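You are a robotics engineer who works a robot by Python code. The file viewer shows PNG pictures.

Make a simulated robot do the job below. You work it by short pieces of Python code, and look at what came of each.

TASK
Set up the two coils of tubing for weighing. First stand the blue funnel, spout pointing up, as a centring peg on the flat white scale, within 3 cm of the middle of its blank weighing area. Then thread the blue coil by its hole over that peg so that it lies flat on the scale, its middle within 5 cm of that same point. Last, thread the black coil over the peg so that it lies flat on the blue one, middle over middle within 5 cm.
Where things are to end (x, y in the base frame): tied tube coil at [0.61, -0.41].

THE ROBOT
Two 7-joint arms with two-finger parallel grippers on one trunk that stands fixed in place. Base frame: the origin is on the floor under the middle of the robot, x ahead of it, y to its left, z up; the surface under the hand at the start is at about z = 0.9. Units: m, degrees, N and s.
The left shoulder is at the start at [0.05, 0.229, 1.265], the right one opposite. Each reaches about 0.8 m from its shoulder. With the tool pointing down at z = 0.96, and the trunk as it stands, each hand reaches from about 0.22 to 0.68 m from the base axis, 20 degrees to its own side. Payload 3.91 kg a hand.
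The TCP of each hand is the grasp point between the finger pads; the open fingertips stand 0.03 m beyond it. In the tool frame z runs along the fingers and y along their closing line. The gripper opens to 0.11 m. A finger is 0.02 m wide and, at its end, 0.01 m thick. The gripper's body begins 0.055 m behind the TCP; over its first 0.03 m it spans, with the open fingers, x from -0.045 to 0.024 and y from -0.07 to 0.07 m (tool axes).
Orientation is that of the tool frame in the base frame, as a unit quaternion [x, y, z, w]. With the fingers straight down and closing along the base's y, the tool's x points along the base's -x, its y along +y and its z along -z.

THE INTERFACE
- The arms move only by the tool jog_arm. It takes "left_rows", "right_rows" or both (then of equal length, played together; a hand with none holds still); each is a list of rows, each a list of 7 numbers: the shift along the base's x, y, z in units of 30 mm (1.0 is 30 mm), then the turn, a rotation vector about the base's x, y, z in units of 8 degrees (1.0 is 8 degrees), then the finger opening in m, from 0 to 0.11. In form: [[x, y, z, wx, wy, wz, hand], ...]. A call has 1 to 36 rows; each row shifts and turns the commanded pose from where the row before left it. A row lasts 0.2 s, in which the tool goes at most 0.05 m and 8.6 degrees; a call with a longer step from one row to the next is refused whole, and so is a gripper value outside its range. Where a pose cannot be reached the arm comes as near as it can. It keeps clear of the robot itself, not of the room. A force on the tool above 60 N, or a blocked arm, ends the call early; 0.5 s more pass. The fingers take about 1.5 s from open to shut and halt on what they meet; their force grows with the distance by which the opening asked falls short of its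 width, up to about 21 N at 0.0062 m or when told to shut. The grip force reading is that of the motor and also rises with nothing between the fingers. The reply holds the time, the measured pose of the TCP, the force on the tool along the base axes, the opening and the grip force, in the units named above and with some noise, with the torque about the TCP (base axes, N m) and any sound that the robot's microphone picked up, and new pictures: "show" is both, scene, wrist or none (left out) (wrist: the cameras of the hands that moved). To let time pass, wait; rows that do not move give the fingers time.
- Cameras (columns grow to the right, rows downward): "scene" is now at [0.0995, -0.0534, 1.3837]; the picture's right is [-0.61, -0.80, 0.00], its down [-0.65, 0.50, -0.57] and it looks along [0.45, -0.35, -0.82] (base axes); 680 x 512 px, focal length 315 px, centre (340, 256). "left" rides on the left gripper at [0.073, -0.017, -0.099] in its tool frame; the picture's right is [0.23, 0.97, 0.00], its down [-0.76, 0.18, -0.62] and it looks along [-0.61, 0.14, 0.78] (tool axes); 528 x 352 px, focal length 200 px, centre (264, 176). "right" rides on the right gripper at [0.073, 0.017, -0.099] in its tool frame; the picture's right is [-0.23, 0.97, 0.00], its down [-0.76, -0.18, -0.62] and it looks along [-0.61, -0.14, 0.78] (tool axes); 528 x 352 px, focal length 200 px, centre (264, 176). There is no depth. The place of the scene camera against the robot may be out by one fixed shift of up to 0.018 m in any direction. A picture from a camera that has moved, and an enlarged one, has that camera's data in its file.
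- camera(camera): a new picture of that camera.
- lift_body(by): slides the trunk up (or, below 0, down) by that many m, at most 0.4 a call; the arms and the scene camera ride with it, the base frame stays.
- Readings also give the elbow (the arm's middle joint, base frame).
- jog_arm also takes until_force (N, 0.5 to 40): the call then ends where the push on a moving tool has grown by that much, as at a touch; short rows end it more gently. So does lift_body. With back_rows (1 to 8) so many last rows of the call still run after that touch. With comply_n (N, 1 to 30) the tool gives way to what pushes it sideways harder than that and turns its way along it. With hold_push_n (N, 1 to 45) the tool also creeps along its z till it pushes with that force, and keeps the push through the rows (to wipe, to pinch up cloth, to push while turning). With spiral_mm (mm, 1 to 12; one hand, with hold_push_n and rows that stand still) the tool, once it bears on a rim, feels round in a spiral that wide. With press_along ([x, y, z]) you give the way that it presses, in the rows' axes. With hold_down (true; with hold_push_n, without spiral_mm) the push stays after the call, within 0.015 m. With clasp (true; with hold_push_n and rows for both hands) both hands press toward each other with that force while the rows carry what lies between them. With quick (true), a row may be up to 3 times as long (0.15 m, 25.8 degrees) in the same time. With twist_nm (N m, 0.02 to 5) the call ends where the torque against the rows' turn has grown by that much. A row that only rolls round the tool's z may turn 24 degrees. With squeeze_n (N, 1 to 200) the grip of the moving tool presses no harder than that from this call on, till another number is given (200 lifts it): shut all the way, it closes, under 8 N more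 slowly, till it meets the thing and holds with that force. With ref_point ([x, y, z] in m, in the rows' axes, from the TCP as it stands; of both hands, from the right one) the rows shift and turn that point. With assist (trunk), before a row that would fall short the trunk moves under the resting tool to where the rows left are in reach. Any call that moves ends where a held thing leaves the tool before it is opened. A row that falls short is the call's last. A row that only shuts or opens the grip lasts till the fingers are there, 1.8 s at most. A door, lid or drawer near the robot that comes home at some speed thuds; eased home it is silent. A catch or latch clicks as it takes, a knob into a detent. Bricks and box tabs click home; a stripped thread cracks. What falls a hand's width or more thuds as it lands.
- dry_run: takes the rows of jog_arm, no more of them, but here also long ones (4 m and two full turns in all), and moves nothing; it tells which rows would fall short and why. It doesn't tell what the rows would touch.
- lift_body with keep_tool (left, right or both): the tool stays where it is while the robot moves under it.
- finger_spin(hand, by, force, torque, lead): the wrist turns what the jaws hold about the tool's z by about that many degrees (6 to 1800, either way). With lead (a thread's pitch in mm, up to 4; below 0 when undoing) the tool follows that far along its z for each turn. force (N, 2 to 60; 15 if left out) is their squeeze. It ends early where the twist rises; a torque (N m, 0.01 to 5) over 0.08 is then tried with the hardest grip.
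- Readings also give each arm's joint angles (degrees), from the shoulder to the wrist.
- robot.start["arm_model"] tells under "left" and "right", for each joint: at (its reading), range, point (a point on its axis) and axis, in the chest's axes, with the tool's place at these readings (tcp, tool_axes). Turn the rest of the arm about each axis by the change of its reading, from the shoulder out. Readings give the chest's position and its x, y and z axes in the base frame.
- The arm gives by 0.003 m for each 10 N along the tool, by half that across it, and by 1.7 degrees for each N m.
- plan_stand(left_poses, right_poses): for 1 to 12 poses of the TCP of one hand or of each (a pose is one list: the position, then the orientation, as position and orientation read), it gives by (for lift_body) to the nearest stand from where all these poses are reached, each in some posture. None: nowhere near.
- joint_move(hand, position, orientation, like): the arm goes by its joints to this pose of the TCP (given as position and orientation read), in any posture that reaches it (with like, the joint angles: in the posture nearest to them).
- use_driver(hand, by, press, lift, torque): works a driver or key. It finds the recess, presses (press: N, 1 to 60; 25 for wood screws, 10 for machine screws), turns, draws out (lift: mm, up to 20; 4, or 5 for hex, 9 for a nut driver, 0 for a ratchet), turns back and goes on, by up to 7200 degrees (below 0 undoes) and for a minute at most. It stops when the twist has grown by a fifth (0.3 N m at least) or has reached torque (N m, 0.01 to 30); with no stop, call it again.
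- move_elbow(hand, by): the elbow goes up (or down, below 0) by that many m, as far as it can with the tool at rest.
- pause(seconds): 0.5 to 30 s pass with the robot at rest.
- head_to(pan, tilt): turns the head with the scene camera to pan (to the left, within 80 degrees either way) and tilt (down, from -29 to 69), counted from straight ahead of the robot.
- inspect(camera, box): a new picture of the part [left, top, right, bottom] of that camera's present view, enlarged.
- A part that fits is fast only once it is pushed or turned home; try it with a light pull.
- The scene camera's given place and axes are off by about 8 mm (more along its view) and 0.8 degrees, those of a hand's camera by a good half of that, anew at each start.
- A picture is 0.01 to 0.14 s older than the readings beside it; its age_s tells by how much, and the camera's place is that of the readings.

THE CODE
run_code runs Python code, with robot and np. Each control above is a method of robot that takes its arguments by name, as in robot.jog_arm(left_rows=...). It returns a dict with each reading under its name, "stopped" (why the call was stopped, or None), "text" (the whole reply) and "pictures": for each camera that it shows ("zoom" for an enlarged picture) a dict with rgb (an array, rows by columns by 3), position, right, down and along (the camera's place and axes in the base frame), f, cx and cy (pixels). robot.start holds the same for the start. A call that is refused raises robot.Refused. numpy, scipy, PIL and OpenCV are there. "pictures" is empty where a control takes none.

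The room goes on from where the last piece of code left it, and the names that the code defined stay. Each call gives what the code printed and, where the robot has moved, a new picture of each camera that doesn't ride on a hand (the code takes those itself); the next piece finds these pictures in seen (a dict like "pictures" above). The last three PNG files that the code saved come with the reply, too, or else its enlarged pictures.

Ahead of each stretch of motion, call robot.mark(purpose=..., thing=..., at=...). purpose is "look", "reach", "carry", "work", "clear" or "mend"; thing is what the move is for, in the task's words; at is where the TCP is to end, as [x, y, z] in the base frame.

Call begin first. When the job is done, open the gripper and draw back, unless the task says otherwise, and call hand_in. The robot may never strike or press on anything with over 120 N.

Request:
begin()

```text
The code runs in /workdir/runs/start0.
time_s: 0.0
left_position: [0.2837, -0.051, 1.2155]
left_orientation: [-0.001, 1.0, -0.001, 0.001]
left_force: [-0.7, 0.7, 0.5]
left_ft_torque: [0.03, -0.03, 0.02]
left_finger_gap: 0.1101
left_grasp_force: 0.1
left_joint angles: [114.5, 6.9, -84.3, 108.1, -64.3, 90.3, -77.4]
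left_elbow: [0.329, 0.244, 1.3966]
right_position: [0.2447, -0.3368, 1.1756]
right_orientation: [0.0, 1.0, 0.0, 0.0]
right_force: [0.2, -0.2, 0.3]
right_ft_torque: [-0.01, 0.0, 0.0]
right_finger_gap: 0.1101
right_grasp_force: 0.0
right_joint angles: [44.1, 103.3, -22.4, 140.5, -66.5, 96.4, -135.6]
right_elbow: [0.0186, -0.5299, 1.3246]
trunk travel left (down, up): [-0.485, 0.018]
chest position: [-0.0006, 0.0006, 1.2649]
chest axes: [[1.0, 0.0, 0.0], [0.0, 1.0, 0.0], [0.0, 0.0, 1.0]]
head pan, tilt: [-37.2, 55.2]
at 0 s; pictures: scene
```

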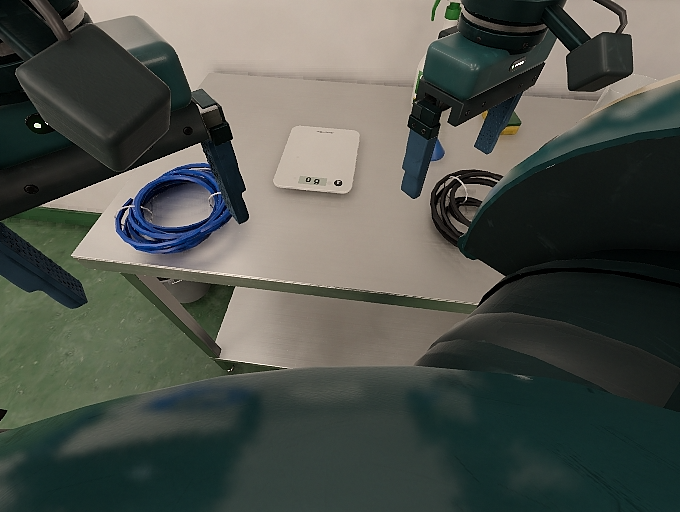

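```python
from PIL import Image
import pprint
print({k:v for k,v in robot.start.items() if k not in('pictures','text','arm_model')})
pprint.pprint(robot.start['arm_model'])
def save(p,name,s=1):
    im=Image.fromarray(p['rgb'])
    if s!=1: im=im.resize((int(im.width*s),int(im.height*s)),Image.LANCZOS)
    im.save(name)
def info(p): print({k:(np.round(v,4).tolist() if k!='rgb' else v.shape) for k,v in p.items()})
S0=robot.camera(camera='scene')['pictures']['scene']; info(S0); save(S0,'s0.png',2)
L0=robot.camera(camera='left')['pictures']['left']; info(L0); save(L0,'l0.png',2)
R0=robot.camera(camera='right')['pictures']['right']; info(R0); save(R0,'r0.png',2)
```

```text
{'stopped': None, 'time_s': 0.0, 'left_position': [0.2837, -0.051, 1.2155], 'left_orientation': [-0.001, 1.0, -0.001, 0.001], 'left_force': [-0.7, 0.7, 0.5], 'left_ft_torque': [0.03, -0.03, 0.02], 'left_finger_gap': 0.1101, 'left_grasp_force': 0.1, 'left_joint angles': [114.5, 6.9, -84.3, 108.1, -64.3, 90.3, -77.4], 'left_elbow': [0.329, 0.244, 1.3966], 'right_position': [0.2447, -0.3368, 1.1756], 'right_orientation': [0.0, 1.0, 0.0, 0.0], 'right_force': [0.2, -0.2, 0.3], 'right_ft_torque': [-0.01, 0.0, 0.0], 'right_finger_gap': 0.1101, 'right_grasp_force': 0.0, 'right_joint angles': [44.1, 103.3, -22.4, 140.5, -66.5, 96.4, -135.6], 'right_elbow': [0.0186, -0.5299, 1.3246], 'trunk travel left (down, up)': [-0.485, 0.018], 'chest position': [-0.0006, 0.0006, 1.2649], 'chest axes': [[1.0, 0.0, 0.0], [0.0, 1.0, 0.0], [0.0, 0.0, 1.0]], 'head pan, tilt': [-37.2, 55.2]}
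{'left': {'at': [114.46, 6.88, -84.27, 108.07, -64.31, 90.25, -77.4],
          'axis': [[0.0, -1.0, 0.0],
                   [-0.414, 0.0, 0.9103],
                   [-0.9037, -0.1198, -0.411],
                   [0.4228, -0.0991, -0.9008],
                   [0.2165, 0.9763, -0.0058],
                   [0.9763, -0.2165, 0.0008],
                   [-0.0005, 0.0015, 1.0]],
          'point': [[0.05, 0.1646, 0.0],
                    [0.05, 0.229, 0.0],
                    [0.134, 0.2401, 0.0382],
                    [0.3315, 0.2464, 0.1302],
                    [0.3283, 0.1488, 0.1395],
                    [0.2841, -0.0504, 0.1406],
                    [0.2842, -0.0504, 0.0856]],
          'range': [[-66.0, 170.0],
                    [-23.0, 147.0],
                    [-147.0, 147.0],
                    [2.0, 144.0],
                    [-164.0, 164.0],
                    [-115.0, 115.0],
                    [-172.0, 172.0]],
          'slides': [False, False, False, False, False, False, False],
          'tcp': [0.2842, -0.0507, -0.0494],
          'tool_axes': [[-1.0, -0.0017, -0.0005],
                        [-0.0017, 1.0, -0.0015],
                        [0.0005, -0.0015, -1.0]]},
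 'right': {'at': [44.07, 103.26, -22.39, 140.54, -66.54, 96.43, -135.58],
           'axis': [[0.0, -1.0, 0.0],
                    [-0.7184, 0.0, -0.6956],
                    [-0.1596, -0.9733, 0.1648],
                    [-0.3524, 0.2121, 0.9115],
                    [0.7093, 0.6959, 0.1122],
                    [-0.7003, 0.7138, 0.0],
                    [0.0002, 0.0001, -1.0]],
           'point': [[0.05, -0.1646, 0.0],
                     [0.05, -0.229, 0.0],
                     [0.0352, -0.3195, 0.0153],
                     [0.019, -0.5325, 0.0586],
                     [0.0993, -0.4794, 0.0773],
                     [0.244, -0.3374, 0.1002],
                     [0.244, -0.3374, 0.0452]],
           'range': [[-66.0, 170.0],
                     [-23.0, 147.0],
                     [-147.0, 147.0],
                     [2.0, 144.0],
                     [-164.0, 164.0],
                     [-115.0, 115.0],
                     [-172.0, 172.0]],
           'slides': [False, False, False, False, False, False, False],
           'tcp': [0.244, -0.3374, -0.0898],
           'tool_axes': [[-1.0, -0.0006, -0.0002],
                         [-0.0006, 1.0, 0.0001],
                         [0.0002, 0.0001, -1.0]]}}
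{'position': [0.0995, -0.0534, 1.3837], 'right': [-0.6051, -0.7961, 0.0], 'down': [-0.6535, 0.4968, -0.5711], 'along': [0.4546, -0.3456, -0.8209], 'f': 314.8, 'cx': 340.0, 'cy': 256.0, 'age_s': 0.044, 'rgb': (512, 680, 3)}
{'position': [0.212, -0.0679, 1.3164], 'right': [-0.2289, 0.9735, -0.0022], 'down': [0.7606, 0.1803, 0.6237], 'along': [0.6075, 0.1411, -0.7817], 'f': 199.6, 'cx': 264.0, 'cy': 176.0, 'age_s': 0.024, 'rgb': (352, 528, 3)}
{'position': [0.1704, -0.3211, 1.2731], 'right': [0.2273, 0.9738, 0.0007], 'down': [0.7609, -0.1781, 0.6239], 'along': [0.6077, -0.1412, -0.7815], 'f': 199.6, 'cx': 264.0, 'cy': 176.0, 'age_s': 0.022, 'rgb': (352, 528, 3)}
at 0 s; pictures: s0.png, l0.png, r0.png
```

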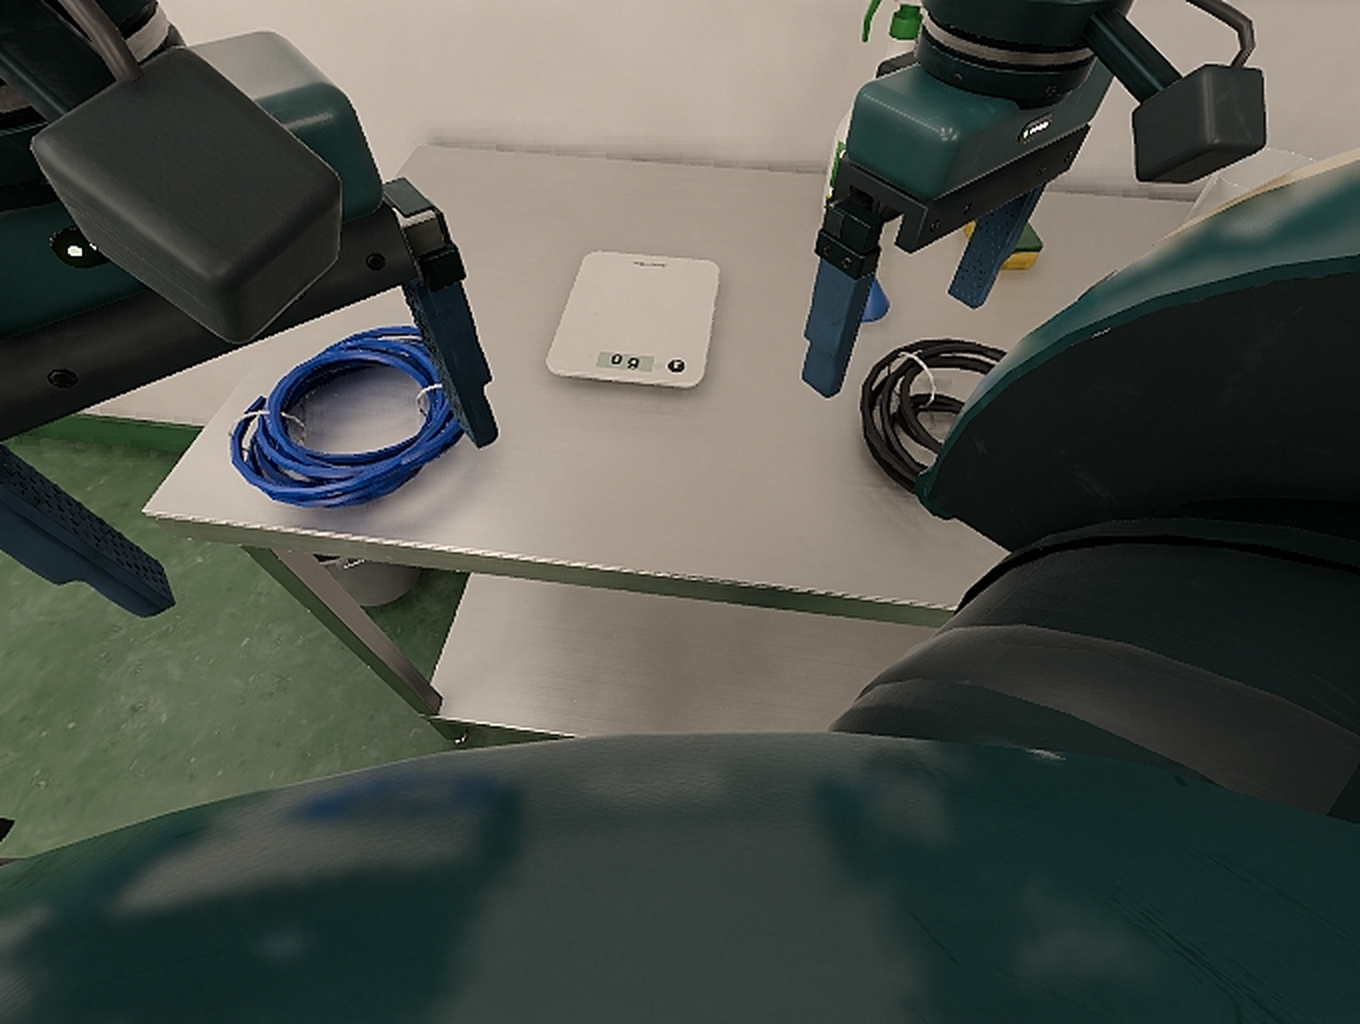

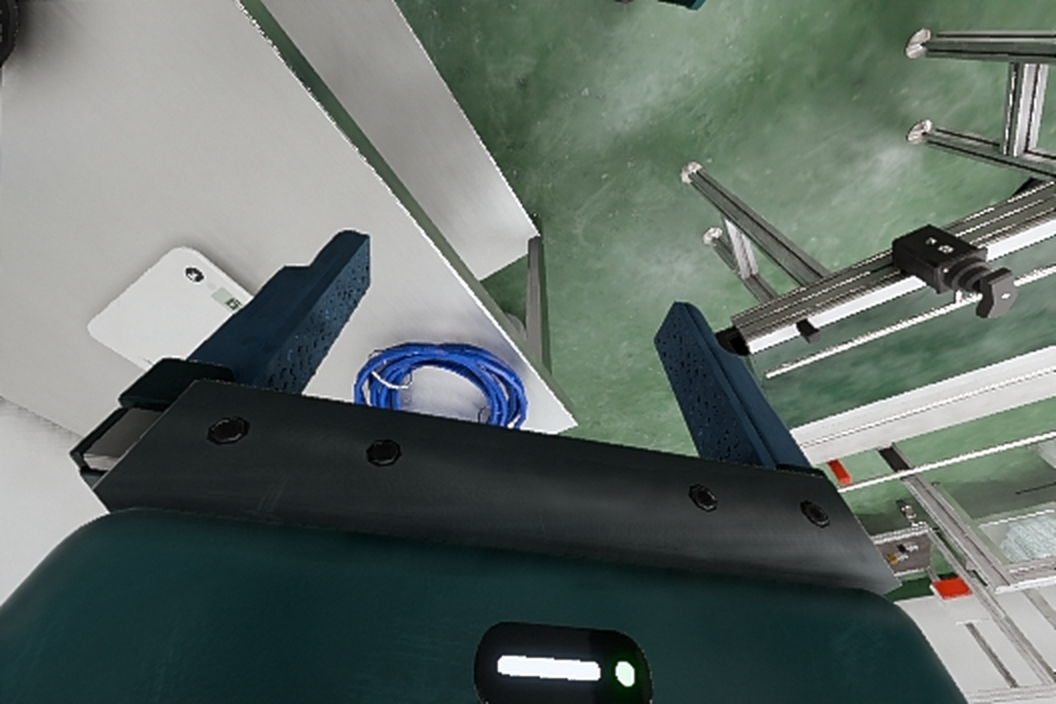

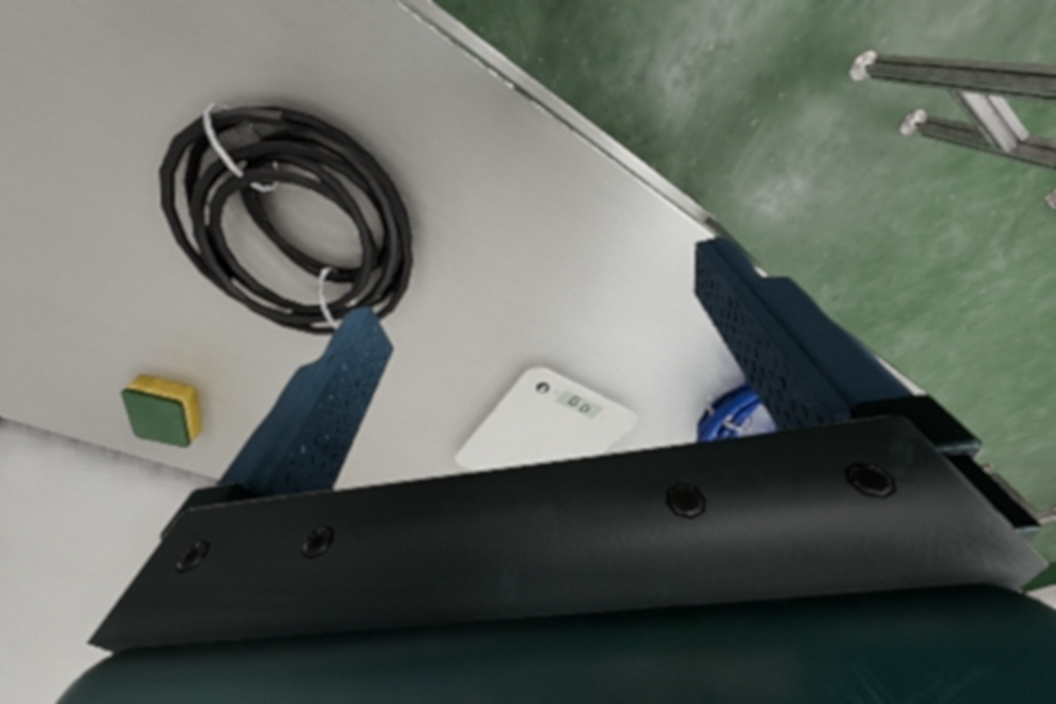

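```python
def ray(p,u,v):
    d=np.array(p['along'])+np.array(p['right'])*(u-p['cx'])/p['f']+np.array(p['down'])*(v-p['cy'])/p['f']
    return np.array(p['position']),d/np.linalg.norm(d)
def onz(p,u,v,z=0.9):
    o,d=ray(p,u,v); return o+d*(z-o[2])/d[2]
def proj(p,X):
    d=np.array(X)-np.array(p['position']); a=d@np.array(p['along'])
    return np.array([p['cx']+p['f']*(d@np.array(p['right']))/a,p['cy']+p['f']*(d@np.array(p['down']))/a]).T
def tri(*obs):
    A=np.zeros((3,3));b=np.zeros(3)
    for p,u,v in obs:
        o,d=ray(p,u,v);M=np.eye(3)-np.outer(d,d);A+=M;b+=M@o
    X=np.linalg.solve(A,b)
    return X,[np.linalg.norm(np.cross(X-ray(p,u,v)[0],ray(p,u,v)[1])) for p,u,v in obs]
np.set_printoptions(precision=4,suppress=True)
print('T button',tri((S0,338,183),(L0,97.5,137),(R0,271.5,193.5)))
print('table corner',tri((S0,71.5,256),(L0,289,213)))
for n,(u,v) in dict(sc1=(292,125),sc2=(361,130),sc3=(351,194),sc4=(272,186),blue=(178,208),funnel=(434,152),tc=(71.5,256),tc2=(209,72),te=(478,303),sponge=(510,130)).items():
    print(n,onz(S0,u,v))
for n,(u,v) in dict(black=(144,110),sponge=(82,205)).items():
    print(n,onz(R0,u,v))
Z=[]
for i,b in enumerate([[255,105,385,205],[390,90,510,190],[100,150,260,270]]):
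    z=robot.inspect(camera='scene',box=b)['pictures']['zoom'];Z.append(z);save(z,f'z{i}.png');info(z)
```

```text
T button (array([ 0.5097, -0.3767,  0.9126]), [np.float64(0.01349106885833365), np.float64(0.010000404854855934), np.float64(0.00405645372249809)])
table corner (array([0.7927, 0.1779, 0.7882]), [np.float64(0.010728810063004737), np.float64(0.010728810063004721)])
sc1 [ 0.7786 -0.4108  0.9   ]
sc2 [ 0.6514 -0.5414  0.9   ]
sc3 [ 0.4833 -0.3752  0.9   ]
sc4 [ 0.6088 -0.2514  0.9   ]
blue [ 0.6701 -0.0611  0.9   ]
funnel [ 0.4742 -0.6253  0.9   ]
tc [0.6715 0.1431 0.9   ]
tc2 [ 1.1803 -0.356   0.9   ]
te [ 0.1485 -0.3846  0.9   ]
sponge [ 0.4175 -0.8491  0.9   ]
black [ 0.2533 -0.5732  0.9   ]
sponge [ 0.4461 -0.8903  0.9   ]
{'position': [0.0995, -0.0534, 1.3837], 'right': [-0.6051, -0.7961, 0.0], 'down': [-0.6535, 0.4968, -0.5711], 'along': [0.4546, -0.3456, -0.8209], 'f': 1611.5, 'cx': 442.4, 'cy': 773.1, 'age_s': 0.044, 'rgb': (512, 680, 3)}
{'position': [0.0995, -0.0534, 1.3837], 'right': [-0.6051, -0.7961, 0.0], 'down': [-0.6535, 0.4968, -0.5711], 'along': [0.4546, -0.3456, -0.8209], 'f': 1611.5, 'cx': -223.2, 'cy': 849.9, 'age_s': 0.044, 'rgb': (512, 680, 3)}
{'position': [0.0995, -0.0534, 1.3837], 'right': [-0.6051, -0.7961, 0.0], 'down': [-0.6535, 0.4968, -0.5711], 'along': [0.4546, -0.3456, -0.8209], 'f': 1337.7, 'cx': 1020.0, 'cy': 451.5, 'age_s': 0.044, 'rgb': (512, 680, 3)}
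at 0 s; pictures: z0.png, z1.png, z2.png
```

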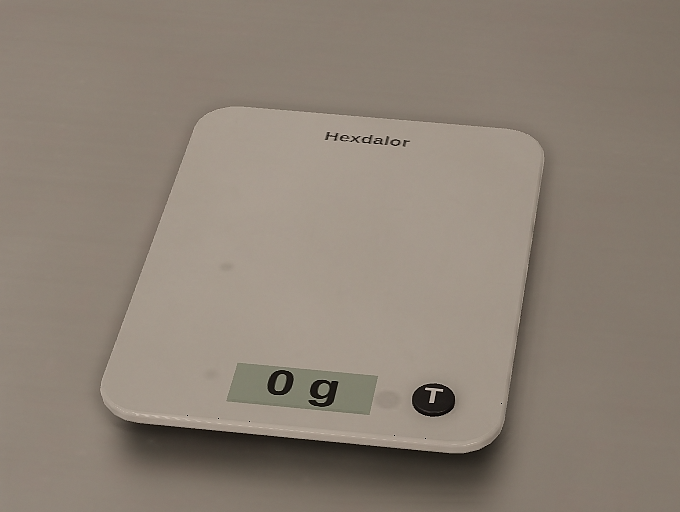

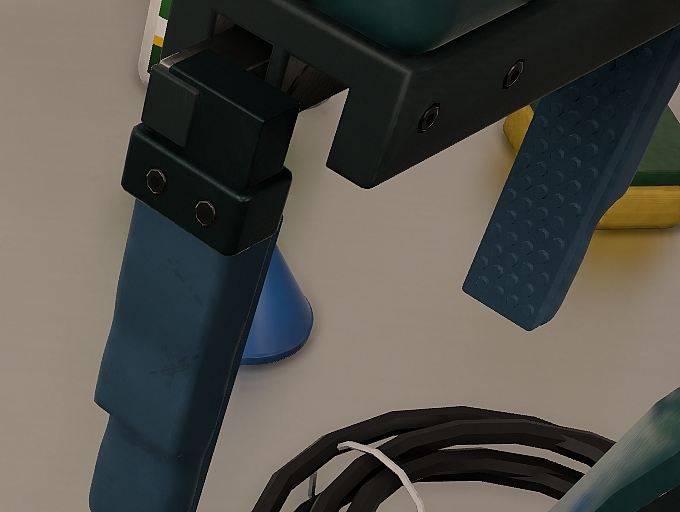

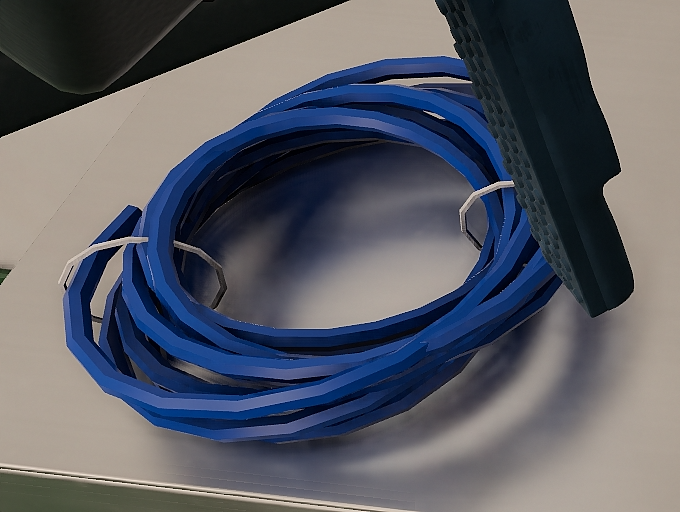

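```python
ZR=[]
for i,(c,b) in enumerate([('right',[60,40,240,180]),('right',[215,165,335,245]),('left',[30,110,150,190])]):
    z=robot.inspect(camera=c,box=b)['pictures']['zoom'];ZR.append(z);save(z,f'z{i}.png',1.5);info(z)
```

```text
{'position': [0.1704, -0.3211, 1.2731], 'right': [0.2273, 0.9738, 0.0007], 'down': [0.7609, -0.1781, 0.6239], 'along': [0.6077, -0.1412, -0.7815], 'f': 501.8, 'cx': 550.6, 'cy': 341.9, 'age_s': 0.022, 'rgb': (352, 528, 3)}
{'position': [0.1704, -0.3211, 1.2731], 'right': [0.2273, 0.9738, 0.0007], 'down': [0.7609, -0.1781, 0.6239], 'along': [0.6077, -0.1412, -0.7815], 'f': 878.2, 'cx': 215.6, 'cy': 48.4, 'age_s': 0.022, 'rgb': (352, 528, 3)}
{'position': [0.212, -0.0679, 1.3164], 'right': [-0.2289, 0.9735, -0.0022], 'down': [0.7606, 0.1803, 0.6237], 'along': [0.6075, 0.1411, -0.7817], 'f': 878.2, 'cx': 1029.6, 'cy': 290.4, 'age_s': 0.024, 'rgb': (352, 528, 3)}
at 0 s; pictures: z0.png, z1.png, z2.png
```

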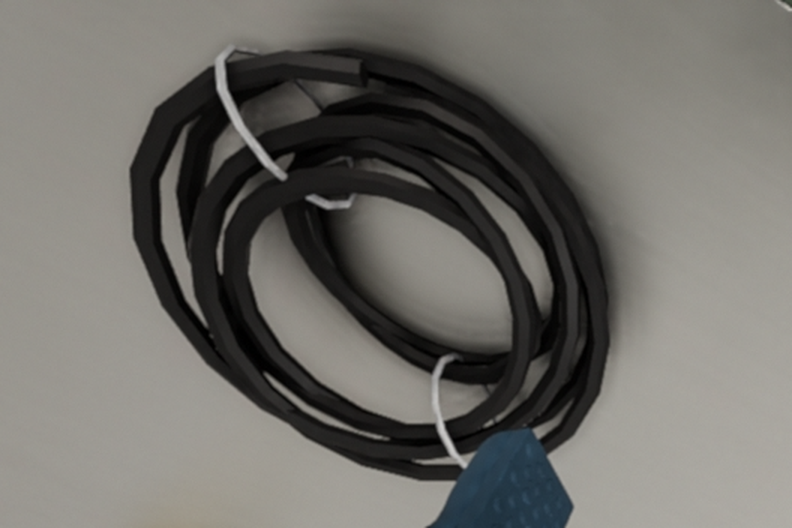

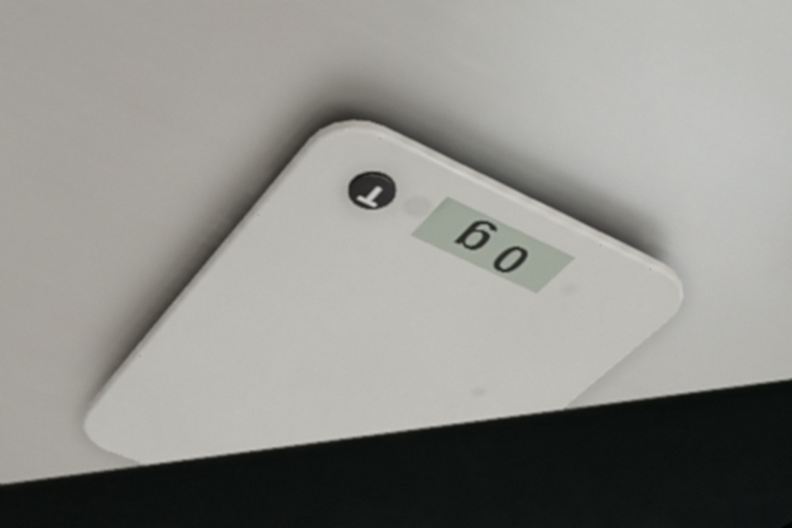

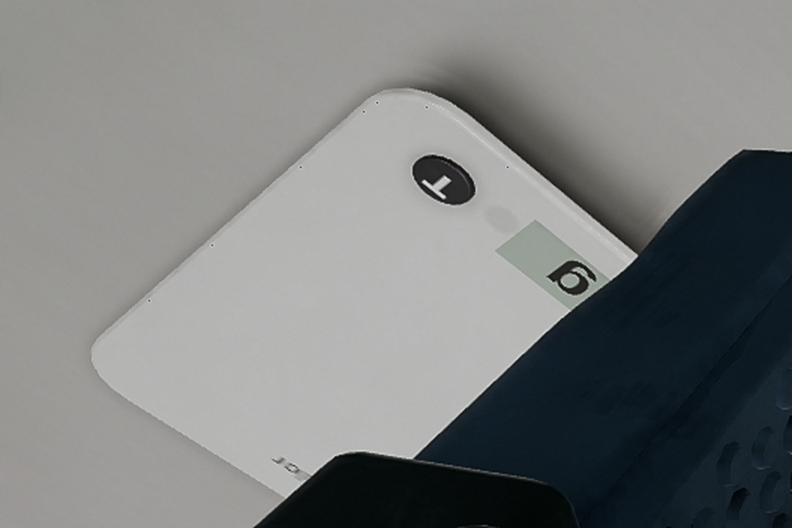

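```python
k=1/1.5
pts={'T':[(Z[0],434,398),(ZR[1],372*k,192*k),(ZR[2],442*k,181*k)],
'd_nr':[(Z[0],370,415),(ZR[1],446*k,197*k),(ZR[2],535*k,220*k)],
'd_fr':[(Z[0],378,376),(ZR[1],410*k,234*k),(ZR[2],494*k,250*k)],
'd_nl':[(Z[0],226,401),(ZR[1],576*k,257*k)],
'd_fl':[(Z[0],238,362),(ZR[1],538*k,293*k)],
'spot':[(Z[0],226,267),(ZR[1],478*k,392*k)]}
for n,o in pts.items():
    print(n,tri(*o))
    if len(o)==3: print('   hands',tri(*o[1:]),'\n   sr',tri(*o[:2]))
    print('   z=.92',[onz(*a,0.92) for a in o])
# fingertip check of scene camera
for s in (1,-1):
    print(proj(Z[1],[0.2447-0.01,-0.3368+s*0.055,1.1756-0.03]),proj(Z[1],[0.2447+0.01,-0.3368+s*0.055,1.1756-0.03]))
print(proj(Z[2],[0.2837-0.01,-0.051-0.055,1.2155-0.03]),proj(Z[2],[0.2837+0.01,-0.051-0.055,1.2155-0.03]))
for s in (1,-1):
    print('R',2*proj(R0,[0.2447-0.01,-0.3368+s*0.055,1.1756-0.03]),2*proj(R0,[0.2447+0.01,-0.3368+s*0.055,1.1756-0.03]))
    print('L',2*proj(L0,[0.2837-0.01,-0.051+s*0.055,1.2155-0.03]),2*proj(L0,[0.2837+0.01,-0.051+s*0.055,1.2155-0.03]))
```

```text
T (array([ 0.5101, -0.3773,  0.9136]), [np.float64(0.01305523374827919), np.float64(0.00394139580554999), np.float64(0.009782013153533825)])
   hands (array([ 0.4993, -0.3792,  0.9225]), [np.float64(0.001770956939939382), np.float64(0.0017709569399394665)]) 
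   sr (array([ 0.544 , -0.3873,  0.88  ]), [np.float64(0.0015306094084132137), np.float64(0.0015306094084129621)])
   z=.92 [array([ 0.5106, -0.3615,  0.92  ]), array([ 0.5041, -0.3802,  0.92  ]), array([ 0.4991, -0.3798,  0.92  ])]
d_nr (array([ 0.5203, -0.351 ,  0.9117]), [np.float64(0.013029348773871068), np.float64(0.0037468866243121103), np.float64(0.010041555081167509)])
   hands (array([ 0.509 , -0.3533,  0.9214]), [np.float64(0.0018279880420749236), np.float64(0.0018279880420749859)]) 
   sr (array([ 0.5533, -0.3579,  0.8798]), [np.float64(0.001074832818589575), np.float64(0.0010748328185893972)])
   z=.92 [array([ 0.5184, -0.3342,  0.92  ]), array([ 0.5128, -0.354 ,  0.92  ]), array([ 0.5079, -0.353 ,  0.92  ])]
d_fr (array([ 0.5368, -0.3678,  0.912 ]), [np.float64(0.013505933056236824), np.float64(0.003929310690318214), np.float64(0.01025542879125837)])
   hands (array([ 0.5249, -0.3699,  0.9216]), [np.float64(0.0017952178616028737), np.float64(0.001795217861602969)]) 
   sr (array([ 0.5732, -0.3768,  0.8783]), [np.float64(0.0013047055746897465), np.float64(0.0013047055746897745)])
   z=.92 [array([ 0.5357, -0.3508,  0.92  ]), array([ 0.5289, -0.3707,  0.92  ]), array([ 0.5239, -0.3696,  0.92  ])]
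d_nl (array([ 0.597 , -0.3096,  0.8834]), [np.float64(0.0007802510352986868), np.float64(0.00078025103529878)])
   z=.92 [array([ 0.5617, -0.2912,  0.92  ]), array([ 0.5559, -0.3106,  0.92  ])]
d_fl (array([ 0.616 , -0.3283,  0.8832]), [np.float64(0.0006507425946701887), np.float64(0.0006507425946700844)])
   z=.92 [array([ 0.5789, -0.3084,  0.92  ]), array([ 0.5731, -0.3275,  0.92  ])]
spot (array([ 0.6848, -0.3651,  0.8771]), [np.float64(9.109639250258616e-05), np.float64(9.109639250275592e-05)])
   z=.92 [array([ 0.6352, -0.3387,  0.92  ]), array([ 0.6293, -0.3604,  0.92  ])]
[256.7173 533.9684] [187.5301 481.2358]
[585.378  330.5422] [515.2561 287.8739]
[693.2107 313.7585] [644.1043 253.4555]
R [686.2699 239.2231] [685.5208 290.4593]
L [677.5066 294.0983] [655.0267 335.8999]
R [382.1677 303.5972] [404.4688 345.022 ]
L [376.7744 228.5182] [376.8417 280.1819]
at 0 s; pictures: none, as the robot has not moved
```

```python
from scipy.spatial.transform import Rotation as Rot, Slerp
from scipy.optimize import least_squares
from scipy.interpolate import CubicSpline, PchipInterpolator
SOFF=np.array([-0.008,-0.018,0.0])
def cs(p):
    q=dict(p);q['position']=np.array(p['position'])+SOFF;return q
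rim=np.array([onz(cs(Z[1]),u,v,0.9) for u,v in [(243,364),(258,365),(275,362),(295,352),(308,337),(313,320)]])
print(rim)
r=least_squares(lambda a:np.hypot(rim[:,0]-a[0],rim[:,1]-a[1])-a[2],[0.48,-0.63,0.03]);print(r.x)
print('bottle',onz(cs(Z[1]),145,85),onz(cs(Z[1]),315,105))
cor=np.array([onz(cs(Z[0]),u,v,0.921) for u,v in [(203,104),(549,130),(497,451),(92,411)]]);print(cor,cor.mean(0),np.linalg.norm(cor-np.roll(cor,1,0),axis=1))
print('logo',onz(cs(Z[0]),367,140,0.921))
RD=Rot.from_quat([0,1,0,0])
def ori(yaw,tilt=0,roll=0):
    # tilt>0: fingers point ahead (along yaw)
    return Rot.from_euler('z',yaw,degrees=True)*Rot.from_euler('y',-tilt,degrees=True)*Rot.from_euler('x',roll,degrees=True)*RD
print(ori(-44,15).as_matrix())
ST=dict(robot.start)
def pose(h='right'): return np.array(ST[h+'_position']),Rot.from_quat(ST[h+'_orientation'])
def path(wps,g0,g1=None,h='right',v=0.036,w=7.0,start=None,nmin=3):
    p0,r0=start if start else pose(h)
    P=np.array([p0]+[np.array(a[0],float) for a in wps]);Rs=Rot.concatenate([r0]+[a[1] for a in wps])
    seg=[max(np.linalg.norm(P[i+1]-P[i])/v,np.degrees((Rs[i+1]*Rs[i].inv()).magnitude())/w,1e-3) for i in range(len(P)-1)]
    s=np.r_[0,np.cumsum(seg)];f=PchipInterpolator(s,P) if len(P)>2 else (lambda t:P[0]+np.outer(t/s[-1],P[1]-P[0]));sl=Slerp(s,Rs)
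    n=max(nmin,int(np.ceil(s[-1]))+2)
    while True:
        wt=np.minimum(1,np.minimum(np.arange(1,n+1),np.arange(n,0,-1))/3.0)
        t=np.clip(np.r_[0,np.cumsum(wt)]/wt.sum()*s[-1],0,s[-1]);X=f(t);Q=sl(t)
        d=np.diff(X,axis=0);a=np.degrees((Q[1:]*Q[:-1].inv()).as_rotvec())
        if np.linalg.norm(d,axis=1).max()<0.048 and np.linalg.norm(a,axis=1).max()<8.4:break
        n+=1
    g1=g0 if g1 is None else g1
    return [list(map(float,np.r_[d[i]/0.03,a[i]/8,g1])) for i in range(n)]
def rep(r,h='right'):
    ST.update({k:v for k,v in r.items() if k not in('pictures',)})
    print('stopped',r['stopped'],'t',r.get('time_s'));print({k:v for k,v in r.items() if k.startswith(h) or k not in robot.start and k not in('pictures','text')}, r.get('chest position'))
def P7(p,r):return list(map(float,np.r_[p,r.as_quat()]))
for t in (0,15):
    print(robot.plan_stand(right_poses=[P7([0.48,-0.635,0.97],ori(-44,t)),P7([0.615,-0.415,0.99],ori(-20,t)),P7([0.615,-0.415,1.07],ori(-20,t))])['text'])
rows=path([([0.41,-0.568,1.09],ori(-40,15))],0.11,0.07)
print(len(rows),robot.dry_run(right_rows=rows)['text'])
```

```text
[[ 0.4469 -0.6125  0.9   ]
 [ 0.4422 -0.6175  0.9   ]
 [ 0.4389 -0.6254  0.9   ]
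 [ 0.4382 -0.6381  0.9   ]
 [ 0.442  -0.6512  0.9   ]
 [ 0.4492 -0.6626  0.9   ]]
[ 0.4748 -0.6357  0.0368]
bottle [ 0.6427 -0.7429  0.9   ] [ 0.5732 -0.8019  0.9   ]
[[ 0.7381 -0.4151  0.921 ]
 [ 0.6185 -0.5369  0.921 ]
 [ 0.4612 -0.3803  0.921 ]
 [ 0.5812 -0.2612  0.921 ]] [ 0.5998 -0.3984  0.921 ] [0.2198 0.1707 0.2219 0.1691]
logo [ 0.6652 -0.462   0.921 ]
[[-0.6948  0.6947  0.1862]
 [ 0.671   0.7193 -0.1798]
 [-0.2588  0.     -0.9659]]
by: None
by: -0.1
11 every row is in reach
at 0 s; pictures: scene
```

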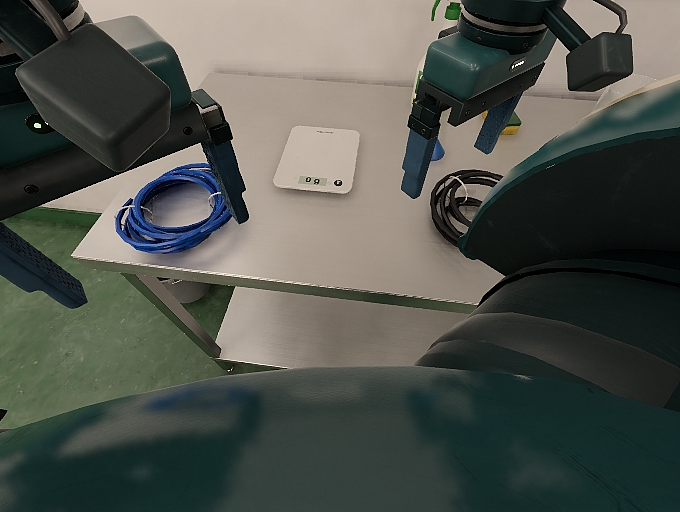

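```python
def long_rows(wps,g=0.08,h='right',start=None):
    p,r=start if start else pose(h);out=[]
    for q,s in wps:
        out.append(list(map(float,np.r_[(np.array(q)-p)/0.03,np.degrees((s*r.inv()).as_rotvec())/8,g])));p,r=np.array(q),s
    return out
for t in (0,15,20,25,30):
    w=[([0.41,-0.568,1.09],ori(-40,t)),([0.475,-0.636,0.97],ori(-44,t)),([0.475,-0.636,1.03],ori(-44,t)),([0.615,-0.415,1.03],ori(-20,t)),([0.615,-0.415,0.99],ori(-20,t))]
    print(t,robot.dry_run(right_rows=long_rows(w))['text'])
    print(robot.plan_stand(right_poses=[P7(*a) for a in w])['text'])
# coils
for n,(u,v) in dict(tieL_top=(130,240),tieL_out=(62,280),tieL_in=(222,285),tieR_top=(500,185),tieR_in=(463,215),innerfar=(340,130),innernear=(320,330),innerL=(178,240),innerR=(490,215)).items():
    print(n,[onz(cs(Z[2]),u,v,z)[:2] for z in (0.92,0.94,0.95)])
ZL=robot.inspect(camera='left',box=[165,150,285,230])['pictures']['zoom'];save(ZL,'z0.png',1.5)
ZB=robot.inspect(camera='scene',box=[410,155,530,255])['pictures']['zoom'];save(ZB,'z1.png',1.5)
```

```text
0 every row is in reach
by: None
15 every row is in reach
by: -0.1
20 every row is in reach
by: -0.1
25 every row is in reach
by: -0.1
30 every row is in reach
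by: -0.1
tieL_top [array([ 0.7011, -0.0044]), array([ 0.6748, -0.0073]), array([ 0.6617, -0.0088])]
tieL_out [array([0.6941, 0.0283]), array([0.6682, 0.024 ]), array([0.6552, 0.0219])]
tieL_in [array([ 0.6462, -0.0297]), array([ 0.6222, -0.0315]), array([ 0.6103, -0.0324])]
tieR_top [array([ 0.6292, -0.16  ]), array([ 0.606 , -0.1562]), array([ 0.5944, -0.1543])]
tieR_in [array([ 0.621 , -0.1371]), array([ 0.5982, -0.1342]), array([ 0.5867, -0.1328])]
innerfar [array([ 0.715 , -0.1123]), array([ 0.6881, -0.1105]), array([ 0.6747, -0.1097])]
innernear [array([ 0.5923, -0.0558]), array([ 0.5707, -0.0565]), array([ 0.5599, -0.0568])]
innerL [array([ 0.6873, -0.0226]), array([ 0.6616, -0.0247]), array([ 0.6488, -0.0257])]
innerR [array([ 0.6131, -0.1474]), array([ 0.5906, -0.1441]), array([ 0.5794, -0.1425])]
at 0 s; pictures: scene, z0.png, z1.png
```

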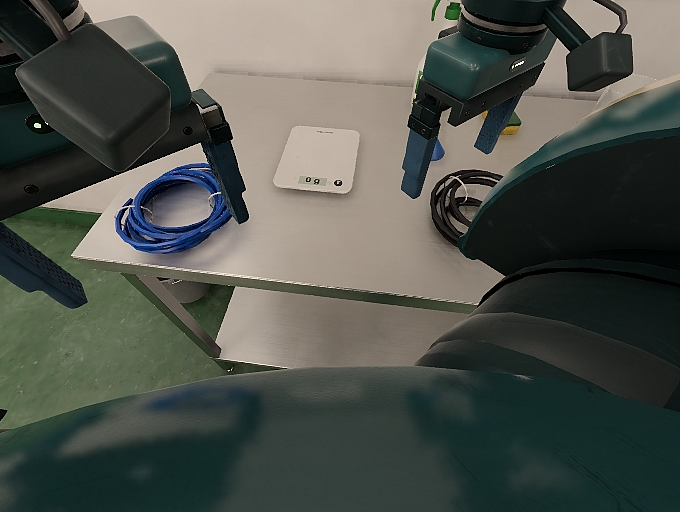

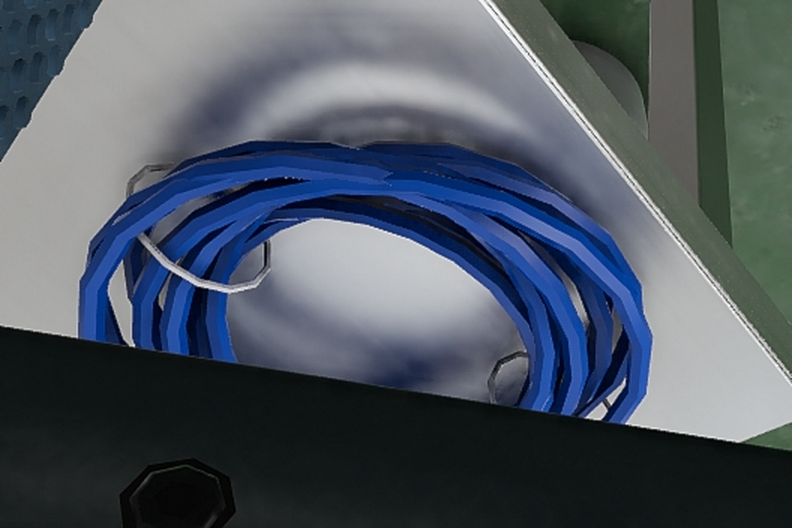

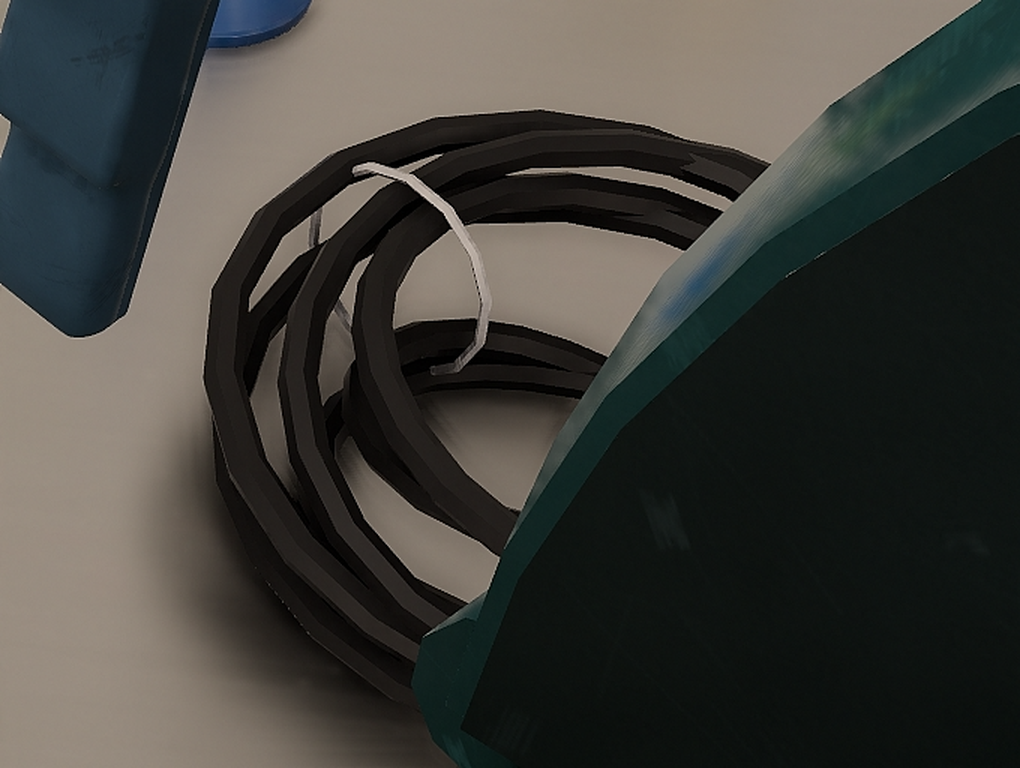

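```python
robot.mark(purpose='reach',thing='blue funnel',at=[0.475,-0.636,0.97])
r=robot.jog_arm(right_rows=path([([0.435,-0.598,1.075],ori(-42,15))],0.11,0.07),show='both');rep(r)
R1=r['pictures']['right'];S1=r['pictures']['scene'];save(R1,'r1.png',2);info(R1);info(S1)
```

```text
stopped None t 2.9
{'right_position': [0.4332, -0.5976, 1.0738], 'right_orientation': [0.355, 0.926, -0.047, 0.121], 'right_force': [-0.5, -0.4, -0.5], 'right_ft_torque': [0.02, -0.04, 0.03], 'right_finger_gap': 0.07, 'right_grasp_force': 0.1, 'right_joint angles': [38.2, 81.3, -32.2, 83.1, -107.1, 83.9, -140.1], 'right_elbow': [0.0992, -0.5326, 1.2319], "right joints allow a turn about the tool's z of": [340.0, -30.0]} [-0.0007, 0.0006, 1.2649]
{'position': [0.373, -0.5192, 1.1505], 'right': [0.8153, 0.5762, 0.0576], 'down': [0.3096, -0.5178, 0.7975], 'along': [0.4893, -0.6324, -0.6006], 'f': 199.6, 'cx': 264.0, 'cy': 176.0, 'age_s': 0.044, 'rgb': (352, 528, 3)}
{'position': [0.0994, -0.0534, 1.3837], 'right': [-0.6051, -0.7961, -0.0001], 'down': [-0.6535, 0.4968, -0.5712], 'along': [0.4548, -0.3456, -0.8208], 'f': 314.8, 'cx': 340.0, 'cy': 256.0, 'age_s': 0.033, 'rgb': (512, 680, 3)}
at 3 s; pictures: scene, r1.png
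```

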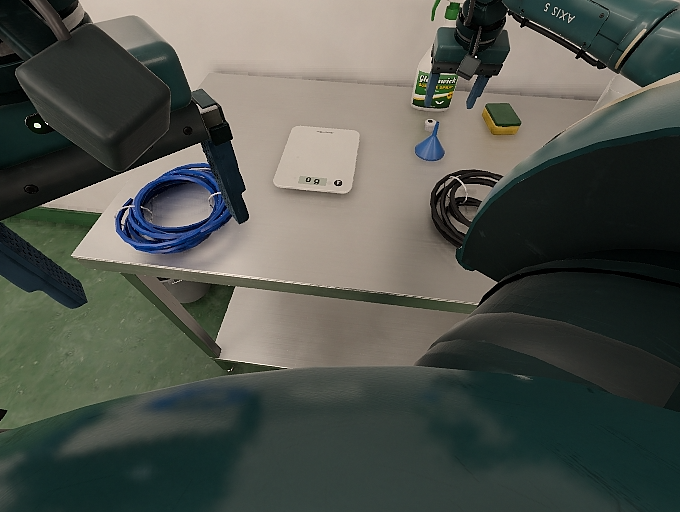

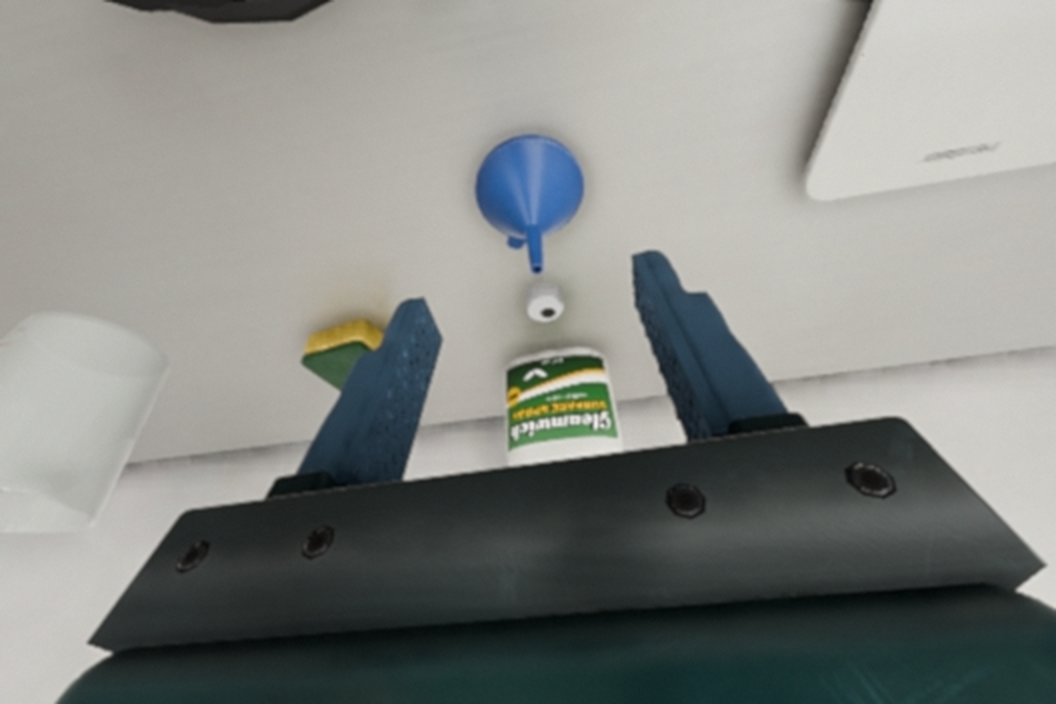

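```python
F1=robot.inspect(camera='right',box=[195,60,345,165])['pictures']['zoom'];save(F1,'z0.png',2)
F2=robot.inspect(camera='scene',box=[385,85,498,170])['pictures']['zoom'];save(F2,'z1.png',2)
F3=robot.inspect(camera='right',box=[390,25,525,115])['pictures']['zoom'];save(F3,'z2.png',2)
```

```text
at 3 s; pictures: z0.png, z1.png, z2.png
```

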